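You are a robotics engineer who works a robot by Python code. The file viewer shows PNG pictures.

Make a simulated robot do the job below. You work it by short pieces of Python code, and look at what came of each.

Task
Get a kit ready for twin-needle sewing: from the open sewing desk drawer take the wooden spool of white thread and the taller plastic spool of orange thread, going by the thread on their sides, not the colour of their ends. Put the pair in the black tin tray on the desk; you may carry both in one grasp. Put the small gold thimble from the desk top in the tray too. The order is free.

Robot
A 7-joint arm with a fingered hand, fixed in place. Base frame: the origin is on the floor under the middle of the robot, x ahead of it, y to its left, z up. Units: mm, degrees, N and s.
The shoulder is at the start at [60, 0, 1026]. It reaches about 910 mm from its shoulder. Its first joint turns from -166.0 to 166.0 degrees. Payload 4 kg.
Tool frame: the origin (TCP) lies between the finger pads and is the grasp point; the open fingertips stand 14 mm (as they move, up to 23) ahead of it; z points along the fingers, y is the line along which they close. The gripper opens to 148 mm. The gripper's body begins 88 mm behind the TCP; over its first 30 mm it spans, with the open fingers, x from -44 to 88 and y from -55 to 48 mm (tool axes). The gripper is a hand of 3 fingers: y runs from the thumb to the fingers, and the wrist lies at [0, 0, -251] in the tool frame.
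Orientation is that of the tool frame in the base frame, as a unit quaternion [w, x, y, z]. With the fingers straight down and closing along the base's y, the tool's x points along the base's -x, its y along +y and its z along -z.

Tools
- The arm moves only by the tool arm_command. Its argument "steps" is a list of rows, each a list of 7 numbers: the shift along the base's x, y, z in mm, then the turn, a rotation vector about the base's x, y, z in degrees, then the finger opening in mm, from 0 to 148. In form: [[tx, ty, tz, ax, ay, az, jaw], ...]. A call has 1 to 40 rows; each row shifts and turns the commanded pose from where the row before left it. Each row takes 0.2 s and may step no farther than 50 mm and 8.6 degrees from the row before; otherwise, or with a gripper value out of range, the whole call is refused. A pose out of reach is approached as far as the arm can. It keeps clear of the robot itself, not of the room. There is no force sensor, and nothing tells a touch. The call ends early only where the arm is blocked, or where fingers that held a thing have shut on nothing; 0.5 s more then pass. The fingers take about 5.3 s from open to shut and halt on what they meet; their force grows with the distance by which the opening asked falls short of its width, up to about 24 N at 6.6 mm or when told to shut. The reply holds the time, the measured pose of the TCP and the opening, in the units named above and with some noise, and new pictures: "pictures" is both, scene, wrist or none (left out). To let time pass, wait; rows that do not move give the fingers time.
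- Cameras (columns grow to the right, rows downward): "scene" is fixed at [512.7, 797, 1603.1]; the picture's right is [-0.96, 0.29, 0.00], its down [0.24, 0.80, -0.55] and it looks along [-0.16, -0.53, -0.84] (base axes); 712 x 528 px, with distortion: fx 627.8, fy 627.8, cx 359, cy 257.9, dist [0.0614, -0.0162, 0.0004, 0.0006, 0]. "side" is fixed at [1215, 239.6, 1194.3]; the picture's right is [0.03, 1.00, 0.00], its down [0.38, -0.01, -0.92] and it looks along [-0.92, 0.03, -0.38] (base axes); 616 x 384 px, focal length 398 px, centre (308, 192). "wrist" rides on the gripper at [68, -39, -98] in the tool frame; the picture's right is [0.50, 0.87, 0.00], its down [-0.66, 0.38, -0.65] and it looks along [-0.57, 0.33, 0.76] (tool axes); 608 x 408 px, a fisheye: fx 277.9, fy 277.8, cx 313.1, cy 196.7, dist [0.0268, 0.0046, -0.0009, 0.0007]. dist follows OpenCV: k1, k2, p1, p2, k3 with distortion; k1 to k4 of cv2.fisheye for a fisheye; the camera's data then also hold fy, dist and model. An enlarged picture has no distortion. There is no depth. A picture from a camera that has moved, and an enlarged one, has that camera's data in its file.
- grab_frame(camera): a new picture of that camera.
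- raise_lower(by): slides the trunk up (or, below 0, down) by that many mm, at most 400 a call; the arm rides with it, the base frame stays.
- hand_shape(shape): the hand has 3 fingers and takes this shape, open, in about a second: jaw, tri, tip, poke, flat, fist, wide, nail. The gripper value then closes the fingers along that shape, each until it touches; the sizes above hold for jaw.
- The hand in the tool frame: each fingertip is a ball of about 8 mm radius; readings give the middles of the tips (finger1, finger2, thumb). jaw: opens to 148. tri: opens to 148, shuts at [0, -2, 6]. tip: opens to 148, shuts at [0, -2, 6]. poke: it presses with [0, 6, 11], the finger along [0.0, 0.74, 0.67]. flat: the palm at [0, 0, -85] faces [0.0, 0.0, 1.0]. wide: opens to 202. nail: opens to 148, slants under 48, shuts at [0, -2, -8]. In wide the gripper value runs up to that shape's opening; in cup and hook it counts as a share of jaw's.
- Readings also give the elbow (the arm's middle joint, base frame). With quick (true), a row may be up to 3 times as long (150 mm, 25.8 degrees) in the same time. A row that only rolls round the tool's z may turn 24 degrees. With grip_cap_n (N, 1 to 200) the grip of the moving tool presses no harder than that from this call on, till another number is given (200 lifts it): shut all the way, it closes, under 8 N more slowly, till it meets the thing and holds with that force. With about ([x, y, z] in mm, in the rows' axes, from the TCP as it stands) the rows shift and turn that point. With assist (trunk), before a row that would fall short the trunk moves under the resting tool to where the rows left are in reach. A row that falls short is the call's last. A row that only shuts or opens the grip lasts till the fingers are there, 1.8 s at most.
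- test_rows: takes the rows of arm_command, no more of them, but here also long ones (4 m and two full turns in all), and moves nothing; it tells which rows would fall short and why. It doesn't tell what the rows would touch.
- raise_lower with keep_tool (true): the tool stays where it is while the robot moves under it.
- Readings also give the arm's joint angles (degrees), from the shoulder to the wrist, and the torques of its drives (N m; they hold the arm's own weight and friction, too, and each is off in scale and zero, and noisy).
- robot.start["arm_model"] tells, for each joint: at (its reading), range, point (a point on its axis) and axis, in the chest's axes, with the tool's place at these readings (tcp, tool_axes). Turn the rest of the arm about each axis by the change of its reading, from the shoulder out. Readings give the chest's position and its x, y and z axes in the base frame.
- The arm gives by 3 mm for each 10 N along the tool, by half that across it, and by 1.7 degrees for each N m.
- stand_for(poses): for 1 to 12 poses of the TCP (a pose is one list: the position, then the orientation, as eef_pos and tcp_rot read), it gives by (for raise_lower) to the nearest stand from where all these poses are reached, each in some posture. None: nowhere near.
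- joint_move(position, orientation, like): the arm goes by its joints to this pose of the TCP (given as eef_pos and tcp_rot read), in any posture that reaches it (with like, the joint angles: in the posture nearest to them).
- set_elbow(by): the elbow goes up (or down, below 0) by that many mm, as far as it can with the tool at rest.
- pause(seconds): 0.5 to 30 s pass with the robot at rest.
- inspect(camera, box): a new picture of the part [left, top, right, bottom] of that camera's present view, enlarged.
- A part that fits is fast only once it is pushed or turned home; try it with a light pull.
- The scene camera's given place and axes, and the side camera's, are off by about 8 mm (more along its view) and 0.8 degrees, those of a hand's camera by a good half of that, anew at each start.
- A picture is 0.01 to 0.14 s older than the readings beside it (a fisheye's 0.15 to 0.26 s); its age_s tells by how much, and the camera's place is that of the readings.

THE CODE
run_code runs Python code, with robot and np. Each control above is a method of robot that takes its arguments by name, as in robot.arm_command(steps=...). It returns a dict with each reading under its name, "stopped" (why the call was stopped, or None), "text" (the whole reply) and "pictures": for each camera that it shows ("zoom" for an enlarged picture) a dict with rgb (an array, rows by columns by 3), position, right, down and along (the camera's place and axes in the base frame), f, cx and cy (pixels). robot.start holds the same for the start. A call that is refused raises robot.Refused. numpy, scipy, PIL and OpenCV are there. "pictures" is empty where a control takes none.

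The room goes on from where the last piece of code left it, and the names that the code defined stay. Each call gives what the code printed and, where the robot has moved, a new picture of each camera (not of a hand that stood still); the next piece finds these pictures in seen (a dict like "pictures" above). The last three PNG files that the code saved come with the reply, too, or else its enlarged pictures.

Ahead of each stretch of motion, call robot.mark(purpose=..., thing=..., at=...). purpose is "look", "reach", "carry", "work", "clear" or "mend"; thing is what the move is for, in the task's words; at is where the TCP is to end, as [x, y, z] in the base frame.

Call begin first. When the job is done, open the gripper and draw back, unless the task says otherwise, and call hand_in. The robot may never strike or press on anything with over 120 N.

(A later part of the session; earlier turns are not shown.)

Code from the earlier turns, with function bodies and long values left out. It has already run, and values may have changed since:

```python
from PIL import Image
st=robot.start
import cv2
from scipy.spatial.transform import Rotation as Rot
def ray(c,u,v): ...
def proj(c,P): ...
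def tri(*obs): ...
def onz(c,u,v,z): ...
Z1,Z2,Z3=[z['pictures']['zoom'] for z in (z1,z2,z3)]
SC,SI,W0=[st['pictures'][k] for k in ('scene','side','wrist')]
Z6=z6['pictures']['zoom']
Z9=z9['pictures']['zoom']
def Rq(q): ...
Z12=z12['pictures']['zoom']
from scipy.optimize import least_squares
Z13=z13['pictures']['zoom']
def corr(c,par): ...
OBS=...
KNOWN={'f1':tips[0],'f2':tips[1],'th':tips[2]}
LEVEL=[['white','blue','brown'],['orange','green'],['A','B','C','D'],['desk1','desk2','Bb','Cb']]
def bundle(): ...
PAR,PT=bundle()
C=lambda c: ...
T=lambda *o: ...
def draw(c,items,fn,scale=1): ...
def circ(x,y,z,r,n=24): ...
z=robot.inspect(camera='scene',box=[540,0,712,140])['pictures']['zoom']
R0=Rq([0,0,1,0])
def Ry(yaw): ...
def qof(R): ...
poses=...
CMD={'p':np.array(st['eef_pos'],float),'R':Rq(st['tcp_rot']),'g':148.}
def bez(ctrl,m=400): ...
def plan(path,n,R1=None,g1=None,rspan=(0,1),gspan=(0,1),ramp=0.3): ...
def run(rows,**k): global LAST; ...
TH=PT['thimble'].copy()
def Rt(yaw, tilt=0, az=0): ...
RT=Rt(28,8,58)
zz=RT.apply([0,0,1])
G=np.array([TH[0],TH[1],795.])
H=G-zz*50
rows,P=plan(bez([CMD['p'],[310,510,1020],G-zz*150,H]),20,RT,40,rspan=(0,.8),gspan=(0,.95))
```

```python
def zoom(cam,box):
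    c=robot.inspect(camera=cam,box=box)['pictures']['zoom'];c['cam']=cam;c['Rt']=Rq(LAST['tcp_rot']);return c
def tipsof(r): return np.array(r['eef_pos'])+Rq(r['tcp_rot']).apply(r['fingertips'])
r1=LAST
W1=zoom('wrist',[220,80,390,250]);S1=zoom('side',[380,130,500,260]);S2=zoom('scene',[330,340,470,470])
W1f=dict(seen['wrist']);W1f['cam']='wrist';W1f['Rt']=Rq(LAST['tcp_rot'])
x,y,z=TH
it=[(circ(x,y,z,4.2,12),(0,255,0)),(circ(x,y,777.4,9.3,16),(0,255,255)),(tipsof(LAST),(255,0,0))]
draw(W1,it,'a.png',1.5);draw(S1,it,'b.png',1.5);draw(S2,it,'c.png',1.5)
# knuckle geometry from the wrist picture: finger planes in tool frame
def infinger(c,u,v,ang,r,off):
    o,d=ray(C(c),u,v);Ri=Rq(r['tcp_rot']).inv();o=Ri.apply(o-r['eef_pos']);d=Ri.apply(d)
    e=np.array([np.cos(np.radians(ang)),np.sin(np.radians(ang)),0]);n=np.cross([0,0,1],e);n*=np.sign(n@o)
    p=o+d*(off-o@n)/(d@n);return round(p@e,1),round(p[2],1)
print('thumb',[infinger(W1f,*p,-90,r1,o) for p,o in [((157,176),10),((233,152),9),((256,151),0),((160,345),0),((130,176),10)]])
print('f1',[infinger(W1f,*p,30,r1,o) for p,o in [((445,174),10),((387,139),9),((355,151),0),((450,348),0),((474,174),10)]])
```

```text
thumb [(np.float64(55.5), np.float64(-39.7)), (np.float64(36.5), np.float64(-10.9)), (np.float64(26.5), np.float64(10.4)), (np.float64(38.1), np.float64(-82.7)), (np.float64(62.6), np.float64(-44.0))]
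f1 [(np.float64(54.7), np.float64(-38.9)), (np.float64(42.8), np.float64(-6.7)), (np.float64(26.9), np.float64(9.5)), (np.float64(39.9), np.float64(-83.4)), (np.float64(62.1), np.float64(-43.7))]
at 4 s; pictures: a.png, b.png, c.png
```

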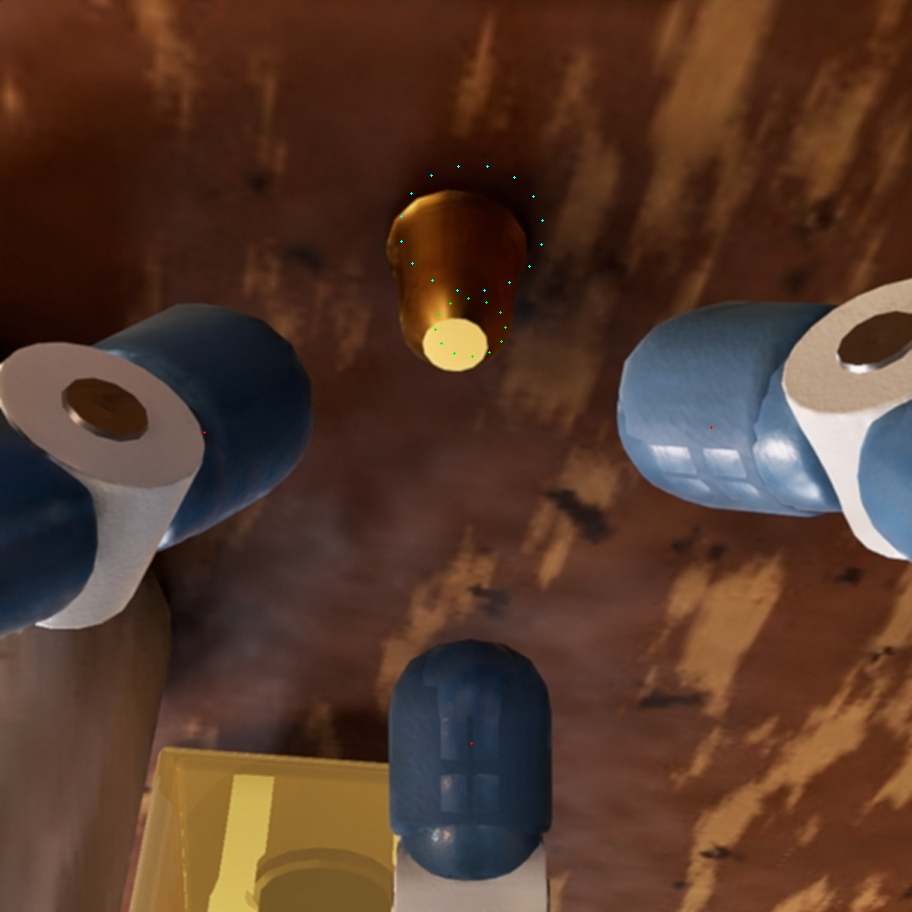

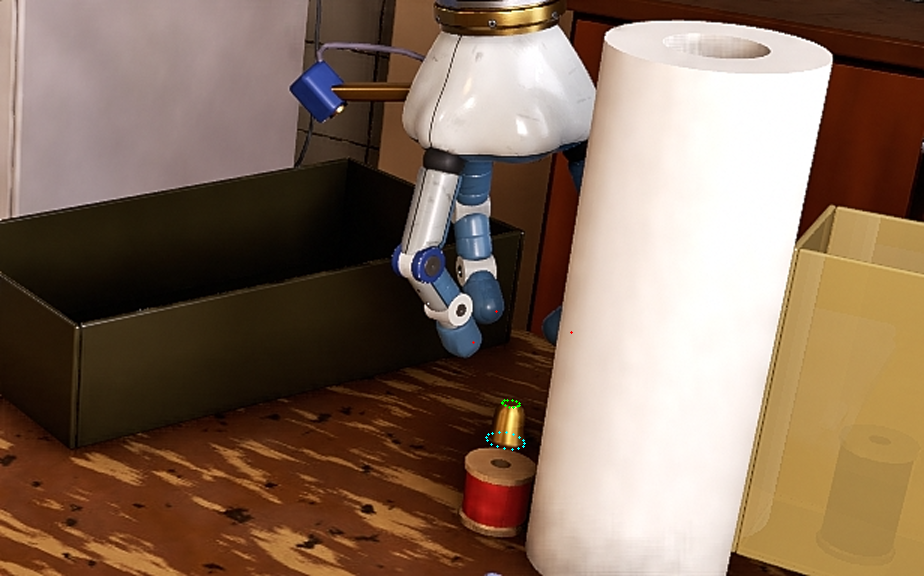

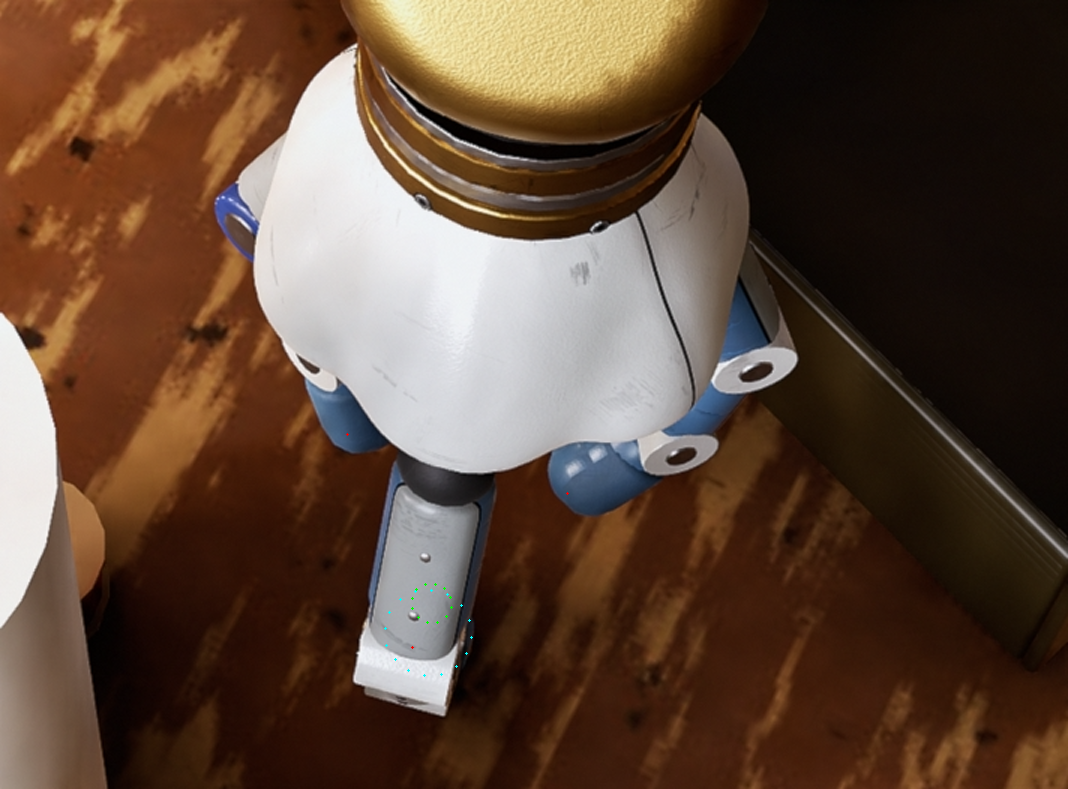

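```python
t1=tipsof(r1)
OBS['thimble'].append((W1,303.3,229.7))
OBS['f1b']=[(W1,715/1.5,406/1.5),(S1,486/1.5,306/1.5),(S2,588/1.5,476/1.5)]
OBS['f2b']=[(W1,470/1.5,721/1.5)]
OBS['thb']=[(W1,212/1.5,403/1.5),(S1,463/1.5,339/1.5)]
KNOWN.update(f1b=t1[0],f2b=t1[1],thb=t1[2])
OBS['C'].append((W1f,535,162))
PAR,PT=bundle()
print(onz(C(W1),303.3,229.7,PT['thimble'][2]))
```

```text
cost 24.17115487047158 [[ 9.13  4.51  9.48  0.49 -0.   -0.07]
 [ 5.31 -2.76  5.33 -0.15  0.19  0.44]
 [ 4.22  2.47 -5.91 -0.47 -0.14 -0.17]]
white [665.8  72.6 676.5] [0.1, 0.2]
orange [562.1  91.3 689.5] [0.2, 0.3]
blue [630.4 158.5 676.5] [0.0, 0.0]
brown [726.6 195.2 676.4] [0.0, 0.0]
green [694.8 228.3 689.6] [0.1, 0.1]
A [289.6 288.8 844.4] [0.2, 0.2]
B [422.3 351.7 844.6] [0.2, 0.4, 0.2]
C [297.2 617.9 844. ] [0.8, 0.2, 1.3, 0.7, 0.4]
D [163.9 555.4 844.4] [1.1, 0.9, 0.4]
Bb [422.2 351.9 775.9] [0.5, 0.5]
Cb [296.4 618.4 775.9] [0.7, 1.0]
thimble [418.9 574.4 797.3] [0.3, 0.6, 0.6, 0.2]
desk1 [434.9  80.9 775.4] [0.3, 0.1, 0.2]
desk2 [ 76.7 435.9 775. ] [1.6, 0.5]
red [498.9 540.7 806.4] [0.5, 0.3]
front1 [625.  -69.2 742.9] [0.1, 0.3]
f1 [  70.6  492.4 1073.1] [0.1, 0.2]
f2 [ 213.8  492.5 1073.2] [0.5, 0.5]
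th [ 142.6  368.3 1073. ] [0.4, 0.3]
f1b [385.2 568.8 836.5] [0.1, 0.6, 0.7]
f2b [426.7 590.9 842.3] [0.0]
thb [424.9 543.5 836.5] [0.1, 0.3]
[418.7 574.3 797.3]
at 4 s; pictures: none, as the robot has not moved
```

```python
TH=PT['thimble'].copy()
err=np.array(LAST['eef_pos'])-CMD['p']
G=np.array([418.7,574.3,788.3])-6*zz
rows,P=plan([CMD['p'],G-err*0.8],7,ramp=.4)
robot.mark(purpose='reach',thing='small gold thimble',at=G.tolist())
r=run(rows+[[0,0,0,0,0,0,0]],grip_cap_n=6)
W2=zoom('wrist',[220,110,400,290]);S3=zoom('side',[400,180,490,260])
```

```text
clock: 8.3
eef_pos: [417.5, 573.4, 793.5]
tcp_rot: [0.05, -0.242, 0.968, 0.048]
finger_gap: 0.0
shape: jaw
fingertips: [[6.9, 2.7, 7.0], [-6.3, 2.9, 7.2], [0.3, -8.6, 5.6]]
joint angles: [-55.5, 68.0, 7.2, 42.4, -7.5, 62.0, -57.3]
joint torques: [0.09, -22.0, 2.59, -7.32, 0.07, 0.18, 0.18]
elbow: [243.7, 268.8, 1118.0]
joints allow a turn about the tool's z of: [250.0, -120.0]
trunk travel left (down, up): [-461.0, 129.0]
chest position: [0.4, 0.4, 1026.9]
chest axes: [[1.0, 0.0, -0.0001], [0.0, 1.0, -0.0002], [0.0001, 0.0002, 1.0]]
cmd [417.3 572.4 793.9] stopped None
at 8 s; pictures: scene, wrist, side, 035_zoom.png, 036_zoom.png
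```

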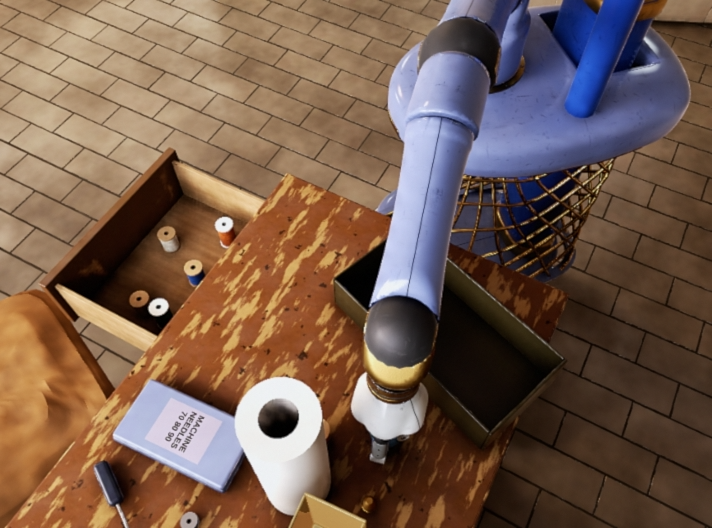

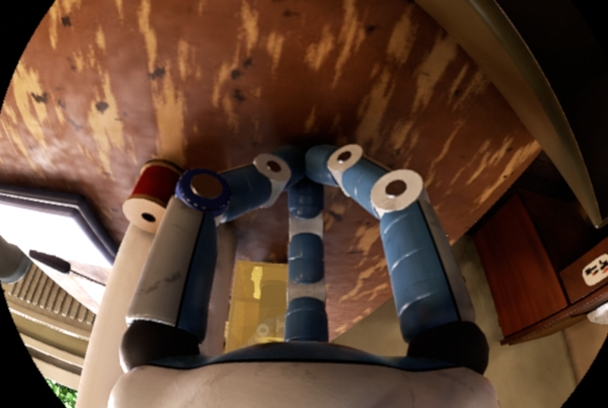

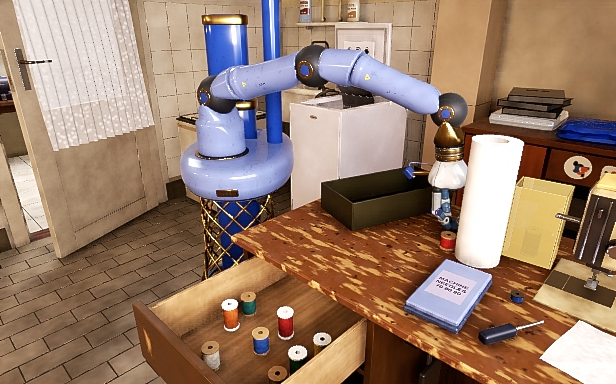

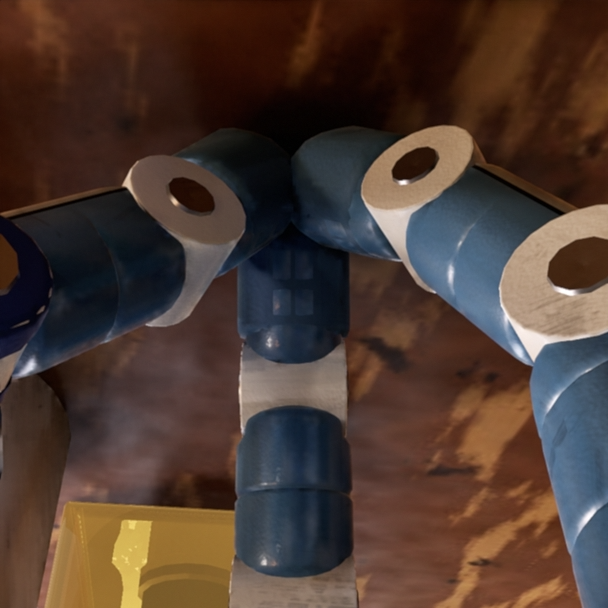

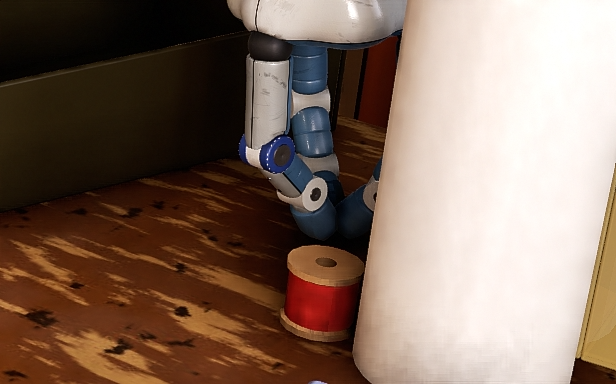

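```python
S4=zoom('scene',[305,440,425,528])
W3=zoom('wrist',[220,200,360,320])
S5=zoom('side',[480,200,580,275])
```

```text
at 8 s; pictures: 038_zoom.png, 039_zoom.png, 040_zoom.png
```

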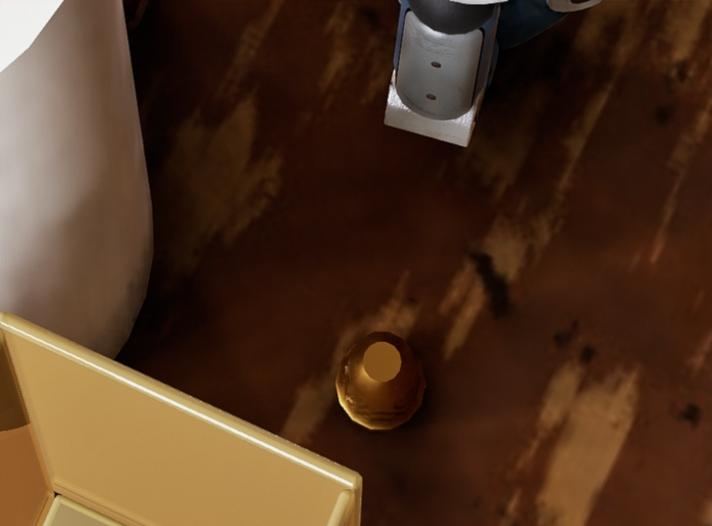

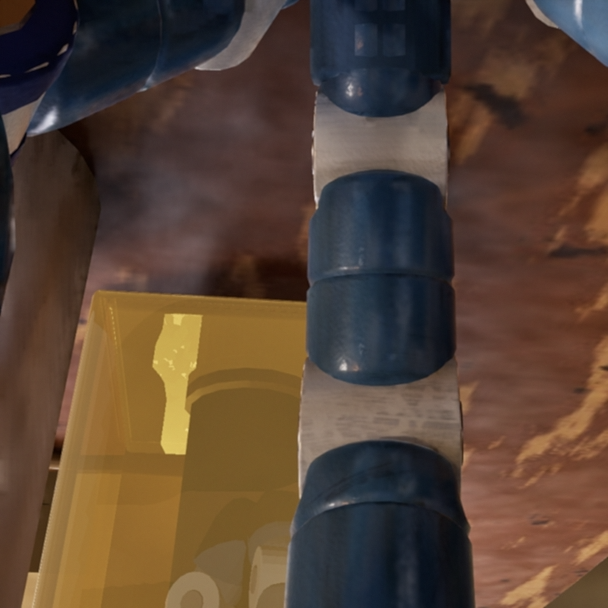

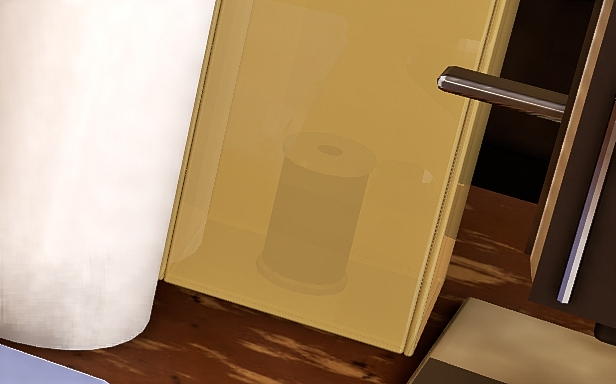

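```python
TH2=onz(C(S4),381.5,361,797.3);print(TH2,onz(C(S4),380,384,776.2))
Y1=T((Z13,375,157),(Z12,311,423))[0];Y2=T((Z13,394,136),(Z12,490,502))[0]
ROLL=T((Z13,331,48),(Z12,233,204))[0]
Y3=onz(C(Z13),517,158,Y1[2]);Y4=onz(C(Z13),504,184,Y1[2])
print(Y1,Y2,Y3,Y4,ROLL,onz(C(S4),362,476,Y1[2]),onz(C(S4),2,313,Y1[2]))
e=(Y2-Y1)[:2];L=np.linalg.norm(e);e/=L;n=np.array([-e[1],e[0]])
print('len',L,'along',(TH2-Y1)[:2]@e,'off',(TH2-Y1)[:2]@n,'n',n,np.degrees(np.arctan2(n[1],n[0])))
d=ROLL[:2]-TH2[:2];print('roll',np.linalg.norm(d),np.degrees(np.arctan2(d[1],d[0])))
d=TH2[:2]-[60,0];print('reach',np.linalg.norm(d),np.degrees(np.arctan2(d[1],d[0])))
x,y,z=TH2
draw(S4,[(circ(x,y,z,4.2,12),(0,255,0)),(circ(x,y,776.2,9.3,16),(0,255,255))],'a.png',1.5)
W2f=dict(seen['wrist']);W2f['cam']='wrist';W2f['Rt']=Rq(LAST['tcp_rot']);r2=LAST
print('thumb',[infinger(W2f,*p,-90,r2,o) for p,o in [((204,186),10),((273,165),9)]])
print('f1',[infinger(W2f,*p,30,r2,o) for p,o in [((396,188),10),((345,157),9)]])
print(st['text'])
```

```text
[458.5 640.9 797.3] [458.6 641.1 776.2]
[530.7 639.9 926.4] [477.9 682.8 924.3] [535.5 749.1 926.4] [586.4 706.5 926.4] [ 537.1  586.7 1015.9] [477.3 683.4 926.4] [530.1 639.5 926.4]
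len 68.03124282269144 along 56.66602343348891 off 44.75267353170414 n [-0.63059263 -0.776114  ] -129.09385888622944
roll 95.47565134629875 -34.58888167202286
reach 754.6887172868029 58.12740028974181
thumb [(np.float64(41.3), np.float64(-37.6)), (np.float64(19.7), np.float64(-9.8))]
f1 [(np.float64(39.6), np.float64(-37.9)), (np.float64(24.6), np.float64(-7.7))]
clock: 0.0
eef_pos: [141.6, 450.1, 1079.1]
tcp_rot: [0.0, 0.001, 1.0, 0.0]
finger_gap: 147.9
shape: jaw
fingertips: [[70.9, 41.7, 5.7], [-70.6, 41.3, 5.8], [-0.4, -81.8, 6.4]]
joint angles: [-75.9, 17.1, 4.9, 80.7, -1.5, 82.2, -9.2]
joint torques: [0.26, -12.41, 1.97, -7.45, 0.07, 0.33, 0.13]
elbow: [91.8, 132.0, 1336.8]
trunk travel left (down, up): [-461.0, 129.0]
chest position: [0.3, 0.4, 1026.9]
chest axes: [[1.0, 0.0, 0.0], [0.0, 1.0, -0.0002], [0.0, 0.0002, 1.0]]
at 8 s; pictures: a.png
```

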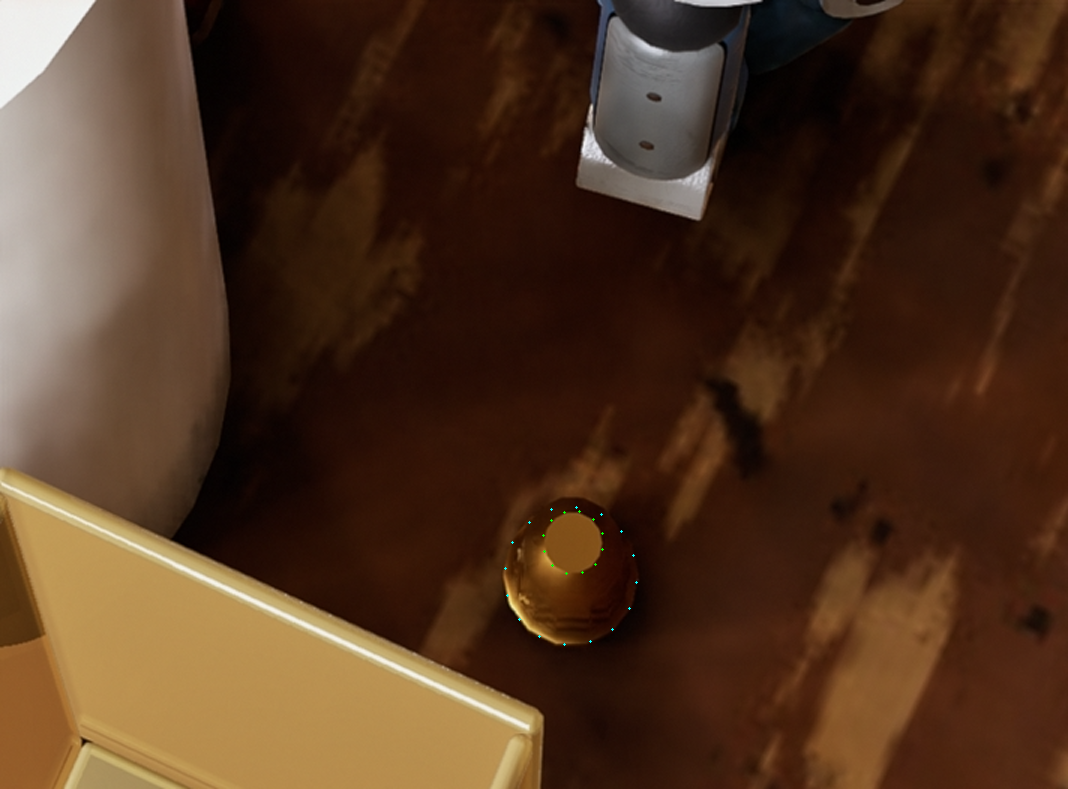

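```python
x,y,z=TH
it=[(circ(x,y,z,4.2,12),(0,255,0)),(circ(x,y,776,9.3,16),(0,255,255)),(tipsof(r2),(255,0,0))]
S6=zoom('side',[420,200,475,245])
draw(S6,it,'a.png',2)
def ortho(c,x0,x1,y0,y1,z,s=4):
    X,Y=np.meshgrid(np.arange(x0,x1,1/s),np.arange(y1,y0,-1/s))
    uv=proj(C(c),np.stack([X.ravel(),Y.ravel(),0*X.ravel()+z],1)).reshape(*X.shape,2).astype(np.float32)
    return cv2.remap(c['rgb'],uv[...,0],uv[...,1],cv2.INTER_CUBIC)
gam=lambda a:(255*(a/255.)**0.6).astype(np.uint8)
ims=[gam(ortho(c,350,490,500,640,776,3)) for c in (Z3,W1f,W2f)]
Image.fromarray(np.hstack(ims)).save('b.png')
# thimble profile from earlier side picture
u,v=proj(C(S1),[x,y,787])[0].astype(int)
a=cv2.resize(S1['rgb'][v-30:v+30,u-30:u+30],None,fx=10,fy=10,interpolation=cv2.INTER_CUBIC)
b=cv2.resize(gam(W1['rgb'][110:260,230:380]),None,fx=4,fy=4,interpolation=cv2.INTER_CUBIC)
Image.fromarray(np.hstack([a,b])).save('c.png')
print(tipsof(r2))
```

```text
[[410.67968556 573.39265728 785.92482627]
 [422.18831018 579.71033595 787.32428888]
 [421.71733161 566.36312006 787.32695903]]
at 8 s; pictures: a.png, b.png, c.png
```

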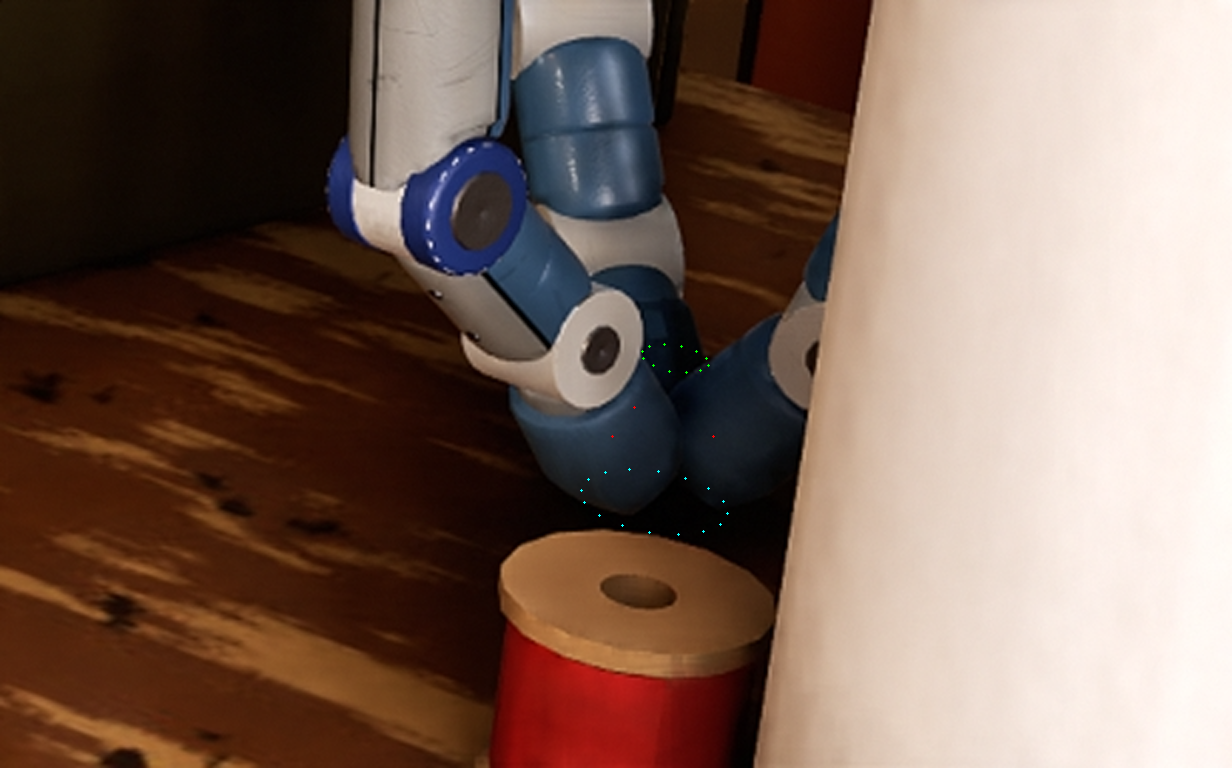

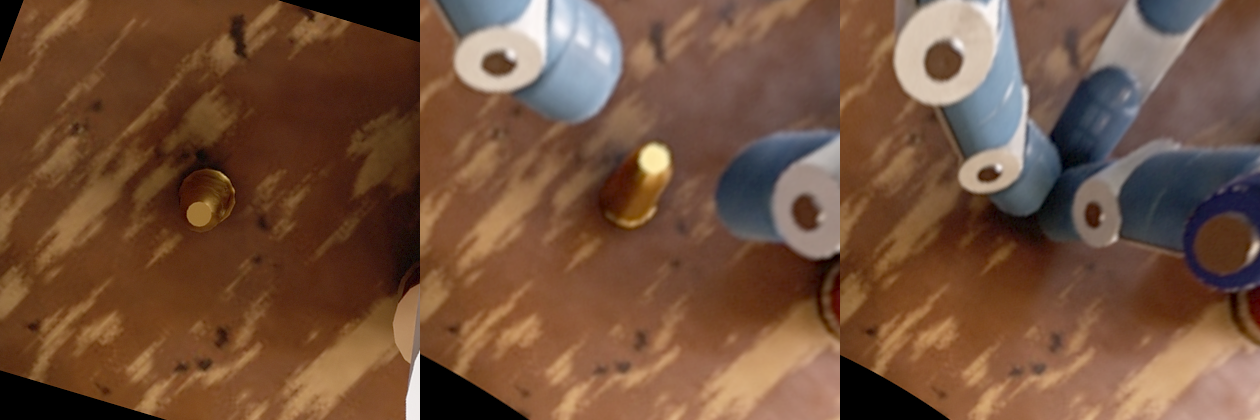

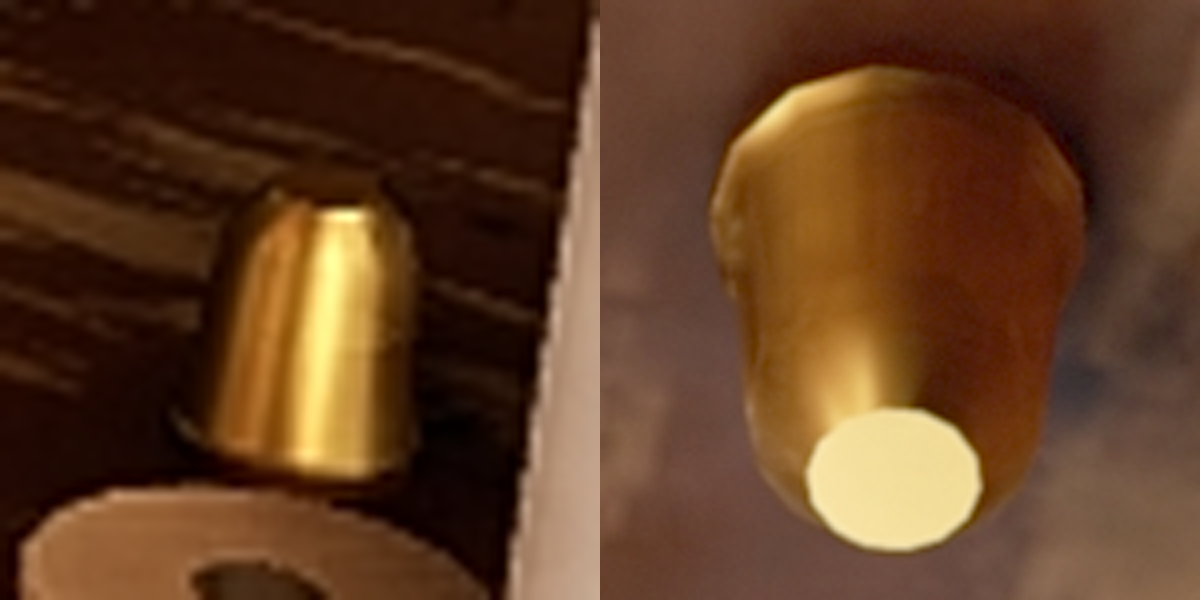

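```python
from scipy.ndimage import gaussian_filter
S7=zoom('scene',[230,300,520,528]);S8=zoom('side',[330,195,470,285])
def hp(a):
    g=np.log(a[...,1].astype(np.float32)+4);return (gaussian_filter(g,1.5)-gaussian_filter(g,10)).astype(np.float32)
x0,x1,y0,y1,s=300,580,380,720,3
def o2w(u,v): return np.array([x0+u/s,y1-v/s,776.])
refs=[Z12,S7]
oth={'W1f':W1f,'W2f':W2f,'Z6':Z6,'S8':S8,'W1':W1}
O={k:hp(ortho(c,x0,x1,y0,y1,776,s)) for k,c in oth.items()}
MATCH={}
for ref in refs:
    oi=ortho(ref,x0,x1,y0,y1,776,s);A=hp(oi)
    for v in range(50,A.shape[0]-50,40):
        for u in range(50,A.shape[1]-50,40):
            if (u,v) in MATCH: continue
            t=A[v-28:v+29,u-28:u+29]
            if t.std()<0.04 or (oi[v-28:v+29,u-28:u+29].sum(2)==0).any(): continue
            ob=[]
            for k,B in O.items():
                m=cv2.matchTemplate(B[v-46:v+47,u-46:u+47],t,cv2.TM_CCOEFF_NORMED)
                _,mx,_,l=cv2.minMaxLoc(m)
                if mx>0.75 and 0<l[0]<36 and 0<l[1]<36: ob.append((k,l[0]-18,l[1]-18,round(mx,2)))
            if ob: MATCH[(u,v)]=(ref,ob)
for (u,v),(ref,ob) in MATCH.items(): print(o2w(u,v)[:2].round(),ob)
```

```text
'W1', -1, 3, 0.95)]
[437. 570.] [('W1', -1, 2, 0.86)]
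[450. 570.] [('Z6', 2, 1, 0.89)]
[463. 570.] [('Z6', 3, 1, 0.93)]
[477. 570.] [('Z6', 2, 2, 0.9)]
[357. 557.] [('W1f', 1, 3, 0.98), ('W2f', -2, 7, 0.98), ('S8', 3, 3, 0.76)]
[370. 557.] [('W1f', 0, 4, 0.99), ('W2f', -3, 7, 0.98)]
[383. 557.] [('W1f', 0, 4, 0.97), ('W2f', -4, 8, 0.91)]
[397. 557.] [('W1f', -1, 4, 0.98), ('W2f', -5, 7, 0.94)]
[410. 557.] [('W1f', 5, -1, 0.84), ('Z6', 8, -4, 0.76)]
[437. 557.] [('W1f', -1, 3, 0.93), ('Z6', 2, 1, 0.94), ('W1', -1, 2, 0.93)]
[450. 557.] [('Z6', 2, 1, 0.91)]
[463. 557.] [('Z6', 3, 1, 0.92)]
[343. 543.] [('W1f', 7, -4, 0.77), ('W2f', 1, 4, 0.86), ('S8', 4, 2, 0.9)]
[357. 543.] [('W1f', 0, 3, 0.99), ('W2f', -2, 6, 0.98), ('S8', 4, 2, 0.98)]
[370. 543.] [('W1f', 0, 3, 0.98), ('W2f', -3, 6, 0.96), ('S8', 3, 2, 0.96)]
[383. 543.] [('W1f', 0, 3, 0.99), ('W2f', -4, 6, 0.98), ('S8', 3, 2, 0.97)]
[397. 543.] [('W1f', 0, 3, 0.93), ('W2f', -5, 6, 0.88), ('S8', 2, 2, 0.88)]
[410. 543.] [('W1f', -2, 4, 0.82)]
[423. 543.] [('W1f', -1, 3, 0.95), ('Z6', 2, 2, 0.93)]
[437. 543.] [('W1f', -2, 4, 0.95), ('W2f', -7, 6, 0.93), ('Z6', 2, 1, 0.92), ('W1', -1, 2, 0.84)]
[463. 543.] [('W1f', -2, 4, 0.86), ('Z6', 3, 2, 0.88)]
[343. 530.] [('S8', 1, 3, 0.82)]
[357. 530.] [('S8', 4, 2, 0.96)]
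[370. 530.] [('W1f', 0, 3, 0.98), ('W2f', -3, 5, 0.96), ('S8', 3, 2, 0.98)]
[383. 530.] [('W1f', 0, 3, 0.99), ('W2f', -3, 5, 0.99), ('S8', 3, 2, 0.98)]
[397. 530.] [('W1f', -1, 3, 0.99), ('W2f', -5, 5, 0.98), ('S8', 2, 2, 0.97)]
[410. 530.] [('W1f', -1, 3, 0.96), ('W2f', -5, 5, 0.94), ('S8', 2, 2, 0.95)]
[423. 530.] [('W1f', -1, 3, 0.98), ('W2f', -6, 5, 0.97), ('Z6', 2, 1, 0.96), ('S8', 2, 2, 0.98)]
[437. 530.] [('W1f', -2, 3, 0.98), ('W2f', -7, 5, 0.97), ('Z6', 2, 2, 0.97), ('S8', 2, 1, 0.98)]
[450. 530.] [('W1f', -2, 3, 0.94), ('W2f', -8, 5, 0.87), ('Z6', 3, 1, 0.8), ('S8', 1, 2, 0.96)]
[463. 530.] [('W1f', -2, 3, 0.97), ('W2f', -9, 5, 0.93), ('Z6', 3, 1, 0.9), ('S8', 0, 2, 0.93)]
[343. 517.] [('S8', 0, 5, 0.75)]
[357. 517.] [('S8', 4, 1, 0.89)]
[370. 517.] [('S8', 3, 2, 0.98)]
[383. 517.] [('S8', 3, 2, 0.97)]
[397. 517.] [('W1f', -1, 3, 0.99), ('W2f', -5, 4, 0.99), ('S8', 2, 2, 0.99)]
[410. 517.] [('W1f', -1, 2, 0.98), ('W2f', -5, 4, 0.97), ('S8', 2, 2, 0.99)]
[423. 517.] [('W1f', -1, 2, 0.98), ('W2f', -6, 4, 0.99), ('S8', 2, 1, 0.98)]
[437. 517.] [('W1f', -2, 3, 0.99), ('W2f', -6, 4, 0.96), ('Z6', 3, 1, 0.95), ('S8', 2, 1, 0.98)]
[450. 517.] [('W1f', -2, 3, 0.98), ('W2f', -8, 4, 0.96), ('Z6', 3, 1, 0.97), ('S8', 1, 1, 0.98)]
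[463. 517.] [('W1f', -3, 3, 0.97), ('W2f', -9, 4, 0.94), ('Z6', 2, 1, 0.96), ('S8', 1, 1, 0.99)]
[343. 503.] [('S8', 2, 3, 0.76)]
[357. 503.] [('S8', 2, 3, 0.87)]
[370. 503.] [('S8', 3, 2, 0.93)]
[383. 503.] [('S8', 3, 2, 0.97)]
[397. 503.] [('S8', 2, 2, 0.98)]
[410. 503.] [('W1f', 0, 1, 0.91), ('W2f', -3, 1, 0.84), ('S8', 2, 2, 0.98)]
[423. 503.] [('W1f', -1, 2, 0.99), ('W2f', -6, 3, 0.98), ('S8', 2, 1, 0.99)]
[437. 503.] [('W1f', -1, 2, 0.98), ('W2f', -7, 3, 0.97), ('Z6', 3, 1, 0.96), ('S8', 2, 1, 0.99)]
[450. 503.] [('W1f', -2, 2, 0.98), ('W2f', -7, 3, 0.97), ('Z6', 3, 1, 0.96), ('S8', 1, 1, 0.99)]
[463. 503.] [('W1f', -2, 2, 0.97), ('W2f', -8, 2, 0.92), ('Z6', 3, 0, 0.92), ('S8', 1, 1, 0.98)]
[330. 490.] [('Z6', -10, 1, 0.81)]
[383. 490.] [('S8', 3, 1, 0.98)]
[397. 490.] [('S8', 3, 1, 0.98)]
[410. 490.] [('S8', 2, 1, 0.98)]
[423. 490.] [('S8', 2, 1, 0.99)]
[437. 490.] [('W1f', -2, 2, 0.99), ('W2f', -7, 3, 0.97), ('Z6', 6, -1, 0.87), ('S8', 2, 1, 0.99)]
[450. 490.] [('W1f', -2, 2, 0.98), ('W2f', -8, 3, 0.96), ('Z6', 3, 1, 0.97), ('S8', 1, 1, 0.99)]
[463. 490.] [('W1f', -2, 2, 0.91), ('W2f', -8, 2, 0.87), ('Z6', 4, 1, 0.85), ('S8', 1, 1, 0.96)]
[477. 490.] [('W1f', -2, 2, 0.88), ('W2f', -8, 3, 0.86), ('Z6', 4, 1, 0.87), ('S8', 1, 1, 0.89)]
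[330. 477.] [('Z6', -16, -17, 0.79)]
[357. 477.] [('S8', 2, 14, 0.76)]
[383. 477.] [('S8', 3, 1, 0.98)]
[397. 477.] [('S8', 2, 1, 0.98)]
[410. 477.] [('S8', 2, 1, 0.98)]
[423. 477.] [('S8', 2, 1, 0.99)]
[437. 477.] [('W1f', 4, -5, 0.78), ('W2f', -3, -3, 0.82), ('S8', 1, 1, 0.99)]
[450. 477.] [('W1f', -2, 2, 0.92), ('W2f', -8, 2, 0.87), ('Z6', 3, 1, 0.82), ('S8', 1, 1, 0.98)]
[463. 477.] [('W1f', -2, 2, 0.96), ('W2f', -8, 1, 0.93), ('Z6', 4, 1, 0.92), ('S8', 1, 1, 0.99)]
[477. 477.] [('W1f', -2, 2, 0.93), ('W2f', -8, 2, 0.91), ('Z6', 5, 0, 0.91), ('S8', 1, 0, 0.95)]
[383. 463.] [('S8', 3, 1, 0.96)]
[397. 463.] [('S8', 2, 1, 0.98)]
[410. 463.] [('S8', 2, 1, 0.95)]
[423. 463.] [('S8', 2, 1, 0.99)]
[437. 463.] [('S8', 1, 1, 0.99)]
[450. 463.] [('S8', 1, 1, 0.99)]
[463. 463.] [('W1f', -2, 2, 0.98), ('W2f', -8, 1, 0.98), ('S8', 1, 1, 0.99)]
[477. 463.] [('W1f', -2, 2, 0.98), ('W2f', -9, 1, 0.96), ('S8', 1, 0, 0.98)]
[410. 450.] [('S8', 2, 1, 0.94)]
[423. 450.] [('S8', 2, 1, 0.99)]
[437. 450.] [('S8', 1, 1, 0.99)]
[450. 450.] [('S8', 1, 1, 0.98)]
[463. 450.] [('W2f', -8, -1, 0.86), ('S8', 1, 0, 0.99)]
[477. 450.] [('W1f', -2, 1, 0.97), ('W2f', -9, 0, 0.97), ('S8', 0, 1, 0.98)]
[490. 450.] [('W1f', -2, 1, 0.77), ('W2f', -8, 1, 0.79), ('S8', 2, 1, 0.84)]
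[450. 437.] [('S8', 1, 0, 0.91)]
[463. 437.] [('S8', 1, 0, 0.99)]
[477. 437.] [('S8', 1, 0, 0.99)]
[490. 437.] [('W1f', -2, 1, 0.93), ('S8', 0, 0, 0.97)]
[503. 437.] [('W1f', -3, 2, 0.97), ('S8', 0, 0, 0.98)]
[517. 437.] [('W1f', -2, 1, 0.88), ('S8', 0, 0, 0.86)]
[490. 423.] [('W1f', -3, 1, 0.95), ('S8', 0, 1, 0.83)]
[503. 423.] [('W1f', -3, 1, 0.97), ('S8', 0, 0, 0.98)]
[517. 423.] [('W1f', -3, 2, 0.98), ('S8', 0, 0, 1.0)]
[530. 423.] [('W1f', -3, 2, 0.97), ('S8', -1, 0, 0.99)]
[543. 423.] [('W1f', -3, 2, 0.97), ('S8', -1, 0, 0.99)]
[557. 423.] [('W1f', -2, 2, 0.94), ('S8', -1, 0, 0.99)]
[543. 410.] [('W1f', -3, 1, 0.88), ('S8', -1, 0, 0.94)]
[557. 410.] [('W1f', -4, 2, 0.95), ('S8', -1, 0, 0.99)]
[330. 663.] [('W2f', 0, 17, 0.96)]
[343. 663.] [('W2f', 0, 16, 0.94)]
[357. 663.] [('W2f', -3, 15, 0.78)]
[383. 663.] [('Z6', 0, 2, 0.9)]
[317. 650.] [('W1f', 2, 6, 0.95), ('W2f', 2, 15, 0.94)]
[330. 650.] [('W1f', -1, 8, 0.86), ('W2f', 1, 14, 0.93)]
[343. 650.] [('W2f', -1, 14, 0.98)]
[357. 650.] [('W2f', -3, 15, 0.89)]
[370. 650.] [('Z6', 0, 2, 0.84)]
[317. 637.] [('W1f', 2, 5, 0.98), ('W2f', 2, 13, 0.97)]
[330. 637.] [('W1f', 1, 6, 0.98), ('W2f', 0, 14, 0.98)]
[343. 637.] [('W1f', 1, 6, 0.96), ('W2f', -1, 14, 0.97)]
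[357. 637.] [('W2f', -3, 14, 0.93)]
[370. 637.] [('Z6', 0, 2, 0.92)]
[317. 623.] [('W1f', 2, 5, 0.98), ('W2f', 1, 13, 0.98), ('S8', 5, 3, 0.9)]
[330. 623.] [('W1f', 1, 6, 0.98), ('W2f', 1, 12, 0.97)]
[343. 623.] [('W1f', 1, 6, 0.94), ('W2f', -1, 13, 0.94)]
[357. 623.] [('W2f', -3, 13, 0.89)]
[317. 610.] [('W1f', 3, 4, 0.77), ('W2f', 2, 11, 0.82)]
[330. 610.] [('W1f', 1, 6, 0.96), ('W2f', 1, 12, 0.96)]
[343. 610.] [('W1f', 1, 4, 0.98), ('W2f', -1, 10, 0.98)]
[357. 610.] [('W1f', -5, 11, 0.75), ('W2f', -2, 12, 0.97)]
[330. 597.] [('W1f', 1, 4, 0.87), ('W2f', 0, 10, 0.85)]
[343. 597.] [('W1f', 1, 4, 0.97), ('W2f', -1, 10, 0.97)]
[357. 597.] [('W1f', 0, 5, 0.96), ('W2f', -2, 10, 0.94)]
[450. 597.] [('Z6', 6, 9, 0.84)]
[490. 597.] [('Z6', 3, 2, 0.88)]
[503. 597.] [('Z6', 3, 2, 0.88)]
[330. 583.] [('W1f', 1, 4, 0.96), ('W2f', 0, 9, 0.96)]
[343. 583.] [('W1f', 0, 4, 0.96), ('W2f', -1, 9, 0.96)]
[330. 570.] [('W1f', 2, 2, 0.87), ('W2f', 0, 8, 0.94)]
[343. 570.] [('W1f', 1, 3, 0.99), ('W2f', -1, 8, 0.98)]
[330. 557.] [('W2f', 3, 4, 0.77)]
[343. 557.] [('W1f', 3, 3, 0.84), ('W2f', 1, 7, 0.86)]
[330. 543.] [('S8', 4, 2, 0.77)]
[423. 437.] [('S8', 2, 0, 0.99)]
[437. 437.] [('S8', 1, 0, 0.99)]
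[423. 423.] [('S8', 2, 0, 0.99)]
[437. 423.] [('S8', 1, 0, 0.99)]
[450. 423.] [('S8', 1, 0, 1.0)]
[463. 423.] [('S8', 1, 0, 0.99)]
[477. 423.] [('S8', 0, 0, 0.99)]
[423. 410.] [('S8', 2, 0, 0.95)]
[437. 410.] [('S8', 1, 0, 0.99)]
[450. 410.] [('S8', 1, 0, 0.99)]
[463. 410.] [('S8', 1, 0, 0.99)]
[477. 410.] [('S8', 0, 0, 0.99)]
[490. 410.] [('S8', 0, 0, 0.99)]
[503. 410.] [('S8', 0, 0, 0.98)]
[517. 410.] [('W1f', -3, 1, 0.97), ('S8', 0, -1, 0.99)]
[530. 410.] [('W1f', -3, 1, 0.97), ('S8', -1, 0, 0.99)]
at 8 s; pictures: 042_zoom.png, 043_zoom.png
```

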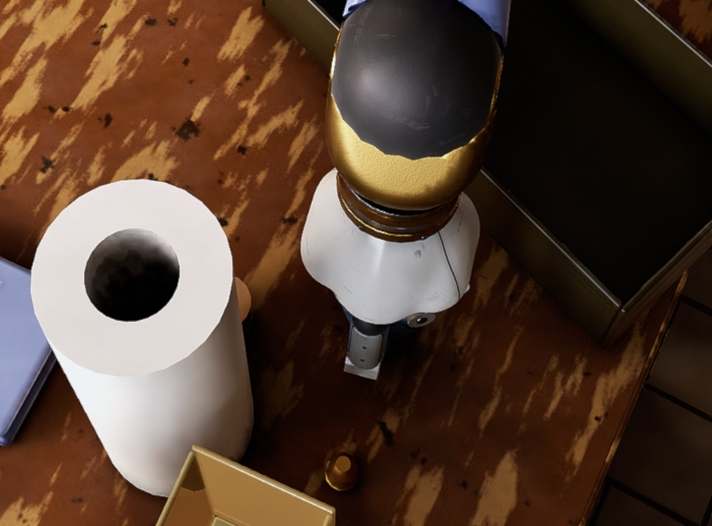

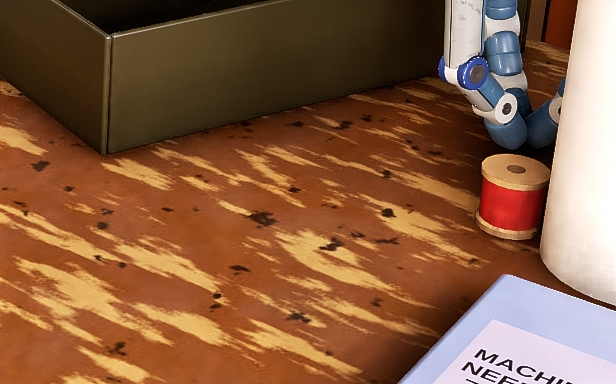

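```python
k=0;DESK=[]
for i,((u,v),(ref,ob)) in enumerate(MATCH.items()):
    ob=[o for o in ob if o[3]>=0.94]
    if not ob or (len(ob)<2 and i%3): continue
    if (u//40+v//40)%2: continue
    L=[(ref,*proj(C(ref),o2w(u,v))[0])]
    for kk,du,dv,_ in ob: L.append((oth[kk],*proj(C(oth[kk]),o2w(u+du,v+dv))[0]))
    OBS['d%d'%k]=L;DESK.append('d%d'%k);k+=1
print(k)
t2=tipsof(r2)
OBS['thc']=[(S6,612/2,440/2),(W2,232,192)];OBS['f2c']=[(S6,738/2,436/2),(W2,294,270)];OBS['f1c']=[(W2,352,187)]
KNOWN.update(f1c=t2[0],f2c=t2[1],thc=t2[2])
POSE={}
for c in (W0,Z6,Z9): c['pose']=0
for c in (W1,W1f): c['pose']=1
for c in (W2,W2f): c['pose']=2
KP=dict(f1=0,f2=0,th=0,f1b=1,f2b=1,thb=1,f1c=2,f2c=2,thc=2)
READ=[st,r1,r2]
def bundle2(verbose=True):
    names=list(OBS);idx={n:i for i,n in enumerate(names)};npose=len(READ)
    O=[];D=[];ci=[];pi=[];ni=[]
    for n in names:
        for c,u,v in OBS[n]:
            o,d=ray(c,u,v);O.append(o);D.append(d);ci.append(['scene','side','wrist'].index(c['cam']));pi.append(c.get('pose',0));ni.append(idx[n])
    O,D,ci,pi,ni=map(np.array,(O,D,ci,pi,ni));w=ci==2
    RW=Rot.concatenate([Rq(READ[p]['tcp_rot']) for p in pi[w]])
    n0=18+6*npose
    X0=np.concatenate([PAR,np.zeros(6*npose)]+[T(*OBS[n])[0] if n not in KNOWN else KNOWN[n] for n in names])
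    def res(X,show=False):
        par=X[:18].reshape(3,6);pp=X[18:n0].reshape(-1,6);P=X[n0:].reshape(-1,3)
        dp=par[ci,:3].copy();dr=par[ci,3:].copy()
        dp[w]=RW.apply(dp[w])+pp[pi[w],:3];dr[w]=RW.apply(dr[w])+pp[pi[w],3:]
        d=Rot.from_rotvec(np.radians(dr)).apply(D);ww=P[ni]-O-dp
        e=ww-d*(ww*d).sum(1)[:,None];sg=0.25+0.0004*np.linalg.norm(ww,axis=1)
        sg=sg+np.array([0.6 if names[i] in KNOWN else 0 for i in ni])
        r=[(e/sg[:,None]).ravel(),(par/np.array([[6]*3+[.55]*3]*2+[[3]*3+[.35]*3])).ravel(),(pp/np.array([.7]*3+[.1]*3)).ravel()]
        for n in KNOWN: r.append((P[idx[n]]-KNOWN[n]-pp[KP[n],:3])/1.0)
        for L,s_ in [(l,.7) for l in LEVEL]+[(DESK+['Bb','Cb'],.2)]:
            zs=P[[idx[n] for n in L],2];r.append((zs-zs.mean())/s_)
        if show:
            for n in names:
                if n not in DESK and verbose: print(n,P[idx[n]].round(1),np.linalg.norm(e[ni==idx[n]],axis=1).round(1),(P[idx[n]]-KNOWN[n]).round(1) if n in KNOWN else '')
            print('desk',P[[idx[n] for n in DESK],2].mean().round(1));print(par.round(2));print(pp.round(2))
            return {n:P[idx[n]] for n in names}
        return np.concatenate(r)
    s=least_squares(res,X0,loss='soft_l1',max_nfev=30)
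    print('cost',s.cost)
    return s.x[:18],res(s.x,True)
PAR,PT=bundle2()
```

```text
44
cost 42.68020786944784
white [663.   71.9 675.4] [0.1 0.2] 
orange [559.5  90.8 688.6] [0.2 0.3] 
blue [627.8 157.7 675.5] [0.  0.1] 
brown [723.9 194.1 675.3] [0.1 0.1] 
green [692.3 227.2 688.6] [0.1 0.1] 
A [288.9 288.8 844.4] [0.1 0.1] 
B [421.  351.3 844.3] [0.3 0.4 0.3] 
C [297.1 617.2 844.5] [0.9 0.4 1.8 0.4 0.5] 
D [163.9 555.2 844.6] [0.7 0.8 0.3] 
Bb [420.9 351.3 775.6] [0.5 0.6] 
Cb [296.  617.3 775.6] [0.9 1.7] 
thimble [418.2 573.7 797.4] [0.2 0.9 0.  0.2] 
desk1 [432.8  81.  774.7] [0.2 0.1 0.1] 
desk2 [ 75.8 435.9 774.4] [1.9 0.4] 
red [497.4 539.8 805.6] [0.4 0.2] 
front1 [622.  -69.6 741.8] [0.2 0.4] 
f1 [  71.5  492.3 1073.1] [0.1 0.4] [ 0.8  0.3 -0.3]
f2 [ 213.7  491.9 1073. ] [0.7 1.3] [ 1.5  0.7 -0.3]
th [ 142.8  368.4 1072.6] [0.3 0.4] [ 1.   0.1 -0.1]
f1b [385.  568.3 836.6] [0.2 0.9 0.4] [-1.4 -0.4 -0.4]
f2b [426.3 590.8 842.1] [0.2] [-0.6 -0.3 -0.6]
thb [424.6 543.3 836.6] [0.2 1.1] [-1.  -0.9 -1. ]
thc [422.1 565.2 787.6] [0.4 0.8] [ 0.4 -1.1  0.3]
f2c [422.6 581.4 788.6] [0.7 1.3] [0.4 1.6 1.3]
f1c [408.2 573.8 786.6] [1.2] [-2.5  0.4  0.7]
desk 775.6
[[10.47  2.37  6.15  0.49  0.13 -0.21]
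 [ 3.27 -5.92  2.56 -0.09  0.31  0.27]
 [ 3.33  2.06 -6.89 -0.54  0.15 -0.12]]
[[ 0.72  0.13 -0.18 -0.03  0.05 -0.03]
 [-0.8  -0.18 -0.58  0.02 -0.03  0.05]
 [-0.09  0.08  0.82  0.04  0.02 -0.  ]]
at 8 s; pictures: none, as the robot has not moved
```

```python
DZ=775.6
TH2=onz(C(S4),381.5,361,PT['thimble'][2]);print(TH2)
Y1=T((Z13,375,157),(Z12,311,423))[0];Y2=T((Z13,394,136),(Z12,490,502))[0]
Y3=onz(C(Z13),517,158,Y1[2]);Y4=onz(C(Z13),504,184,Y1[2]);ROLL=T((Z13,331,48),(Z12,233,204))[0]
def handpts(g):
    S=[];rt=g/2+7.6;rk=np.interp(g,[0,40,80,148],[40.5,55,64,67]);rd=np.interp(g,[0,40,148],[22,40,78])
    for nm,a in (('f1',30),('f2',150),('th',-90)):
        e=np.array([np.cos(np.radians(a)),np.sin(np.radians(a)),0]);z=np.array([0,0,1.])
        ch=[(rt,6,8.5),(rd,-9,10.5),(rk,-39,12),(39,-83,11),(38,-100,16)]
        for (a1,b1,c1),(a2,b2,c2) in zip(ch[:-1],ch[1:]):
            for t in (0,.33,.66): S.append((nm,*(e*(a1+(a2-a1)*t)+z*(b1+(b2-b1)*t)),c1+(c2-c1)*t))
        S.append((nm+'lobe',*(e*38+z*-100),16))
    for a in range(0,360,30): S.append(('body',32*np.cos(np.radians(a)),32*np.sin(np.radians(a)),-102,16))
    for z_,r_ in ((-135,40),(-170,38),(-210,45),(-251,48)): S.append(('wrist',0,0,z_,r_))
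    S.append(('cam',86*.866,-43,-106,18));S.append(('cam',62*.866,-31,-106,8))
    return [s[0] for s in S],np.array([s[1:] for s in S],float)
def dcyl(c,r,z1,z0=0):
    def f(P):
        a=np.linalg.norm(P[:,:2]-np.array(c[:2]),axis=1)-r;b=np.maximum(P[:,2]-z1,z0-P[:,2])
        return np.where((a>0)&(b>0),np.hypot(a,b),np.maximum(a,b))
    return f
def dwall(A,B,z1,th=1.5,z0=0):
    A=np.array(A[:2],float);B=np.array(B[:2],float)
    def f(P):
        t=np.clip((P[:,:2]-A)@(B-A)/((B-A)@(B-A)),0,1);a=np.linalg.norm(P[:,:2]-A-t[:,None]*(B-A),axis=1)-th;b=np.maximum(P[:,2]-z1,z0-P[:,2])
        return np.where((a>0)&(b>0),np.hypot(a,b),np.maximum(a,b))
    return f
OB={'roll':dcyl(ROLL,42,ROLL[2]),'redspool':dcyl(PT['red'],16,806),'ybox':dwall(Y1,Y2,926),'ybox2':dwall(Y2,Y3,926)}
for a,b in ('AB','BC','CD','DA'): OB['tray'+a+b]=dwall(PT[a],PT[b],845)
def clear(rows,lim=25):
    p=CMD['p'].copy();R=CMD['R'];best={}
    for i,row in enumerate(rows):
        for h in (0,1):
            p=p+np.array(row[:3])/2;R=Rot.from_rotvec(np.radians(row[3:6])/2)*R
            nm,S=handpts(row[6]);P=p+R.apply(S[:,:3])
            for k,f in OB.items():
                d=f(P)-S[:,3];j=d.argmin()
                if k not in best or d[j]<best[k][0]: best[k]=(round(float(d[j]),1),i,nm[j])
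    return {k:v for k,v in best.items() if v[0]<lim}
for tl in (21,22,23,24,25,26):
    R=Rt(28,tl,58);z_=R.apply([0,0,1])
    G=np.array([TH2[0],TH2[1],DZ+13.5])-6*z_;H=G-28*z_
    rows,P=plan(bez([CMD['p'],CMD['p']+[0,0,25],H+[-10,-16,8],H]),9,R,30,rspan=(.1,1))
    al=rows+[list(G-H)+[0,0,0,30]]
    print(tl,robot.test_rows(steps=al)['text'].split('\n')[0][:140],clear(al))
```

```text
[457.9 639.4 797.4]
21 every row is in reach {'roll': (8.2, 9, 'th'), 'redspool': (23.6, 9, 'th'), 'ybox': (-0.1, 9, 'f2'), 'ybox2': (1.7, 9, 'f2')}
22 every row is in reach {'roll': (8.6, 9, 'th'), 'redspool': (23.1, 9, 'th'), 'ybox': (0.9, 9, 'f2'), 'ybox2': (2.7, 9, 'f2')}
23 every row is in reach {'roll': (8.9, 9, 'th'), 'redspool': (22.5, 9, 'th'), 'ybox': (2.0, 9, 'f2'), 'ybox2': (3.7, 9, 'f2')}
24 every row is in reach {'roll': (9.2, 9, 'th'), 'redspool': (22.0, 9, 'th'), 'ybox': (3.1, 9, 'f2'), 'ybox2': (4.7, 9, 'f2')}
25 every row is in reach {'roll': (9.5, 9, 'th'), 'redspool': (21.5, 9, 'th'), 'ybox': (4.2, 9, 'f2'), 'ybox2': (5.8, 9, 'f2')}
26 every row is in reach {'roll': (9.8, 9, 'th'), 'redspool': (21.0, 9, 'th'), 'ybox': (5.2, 9, 'f2'), 'ybox2': (6.8, 9, 'f2')}
at 8 s; pictures: scene, wrist, side
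```

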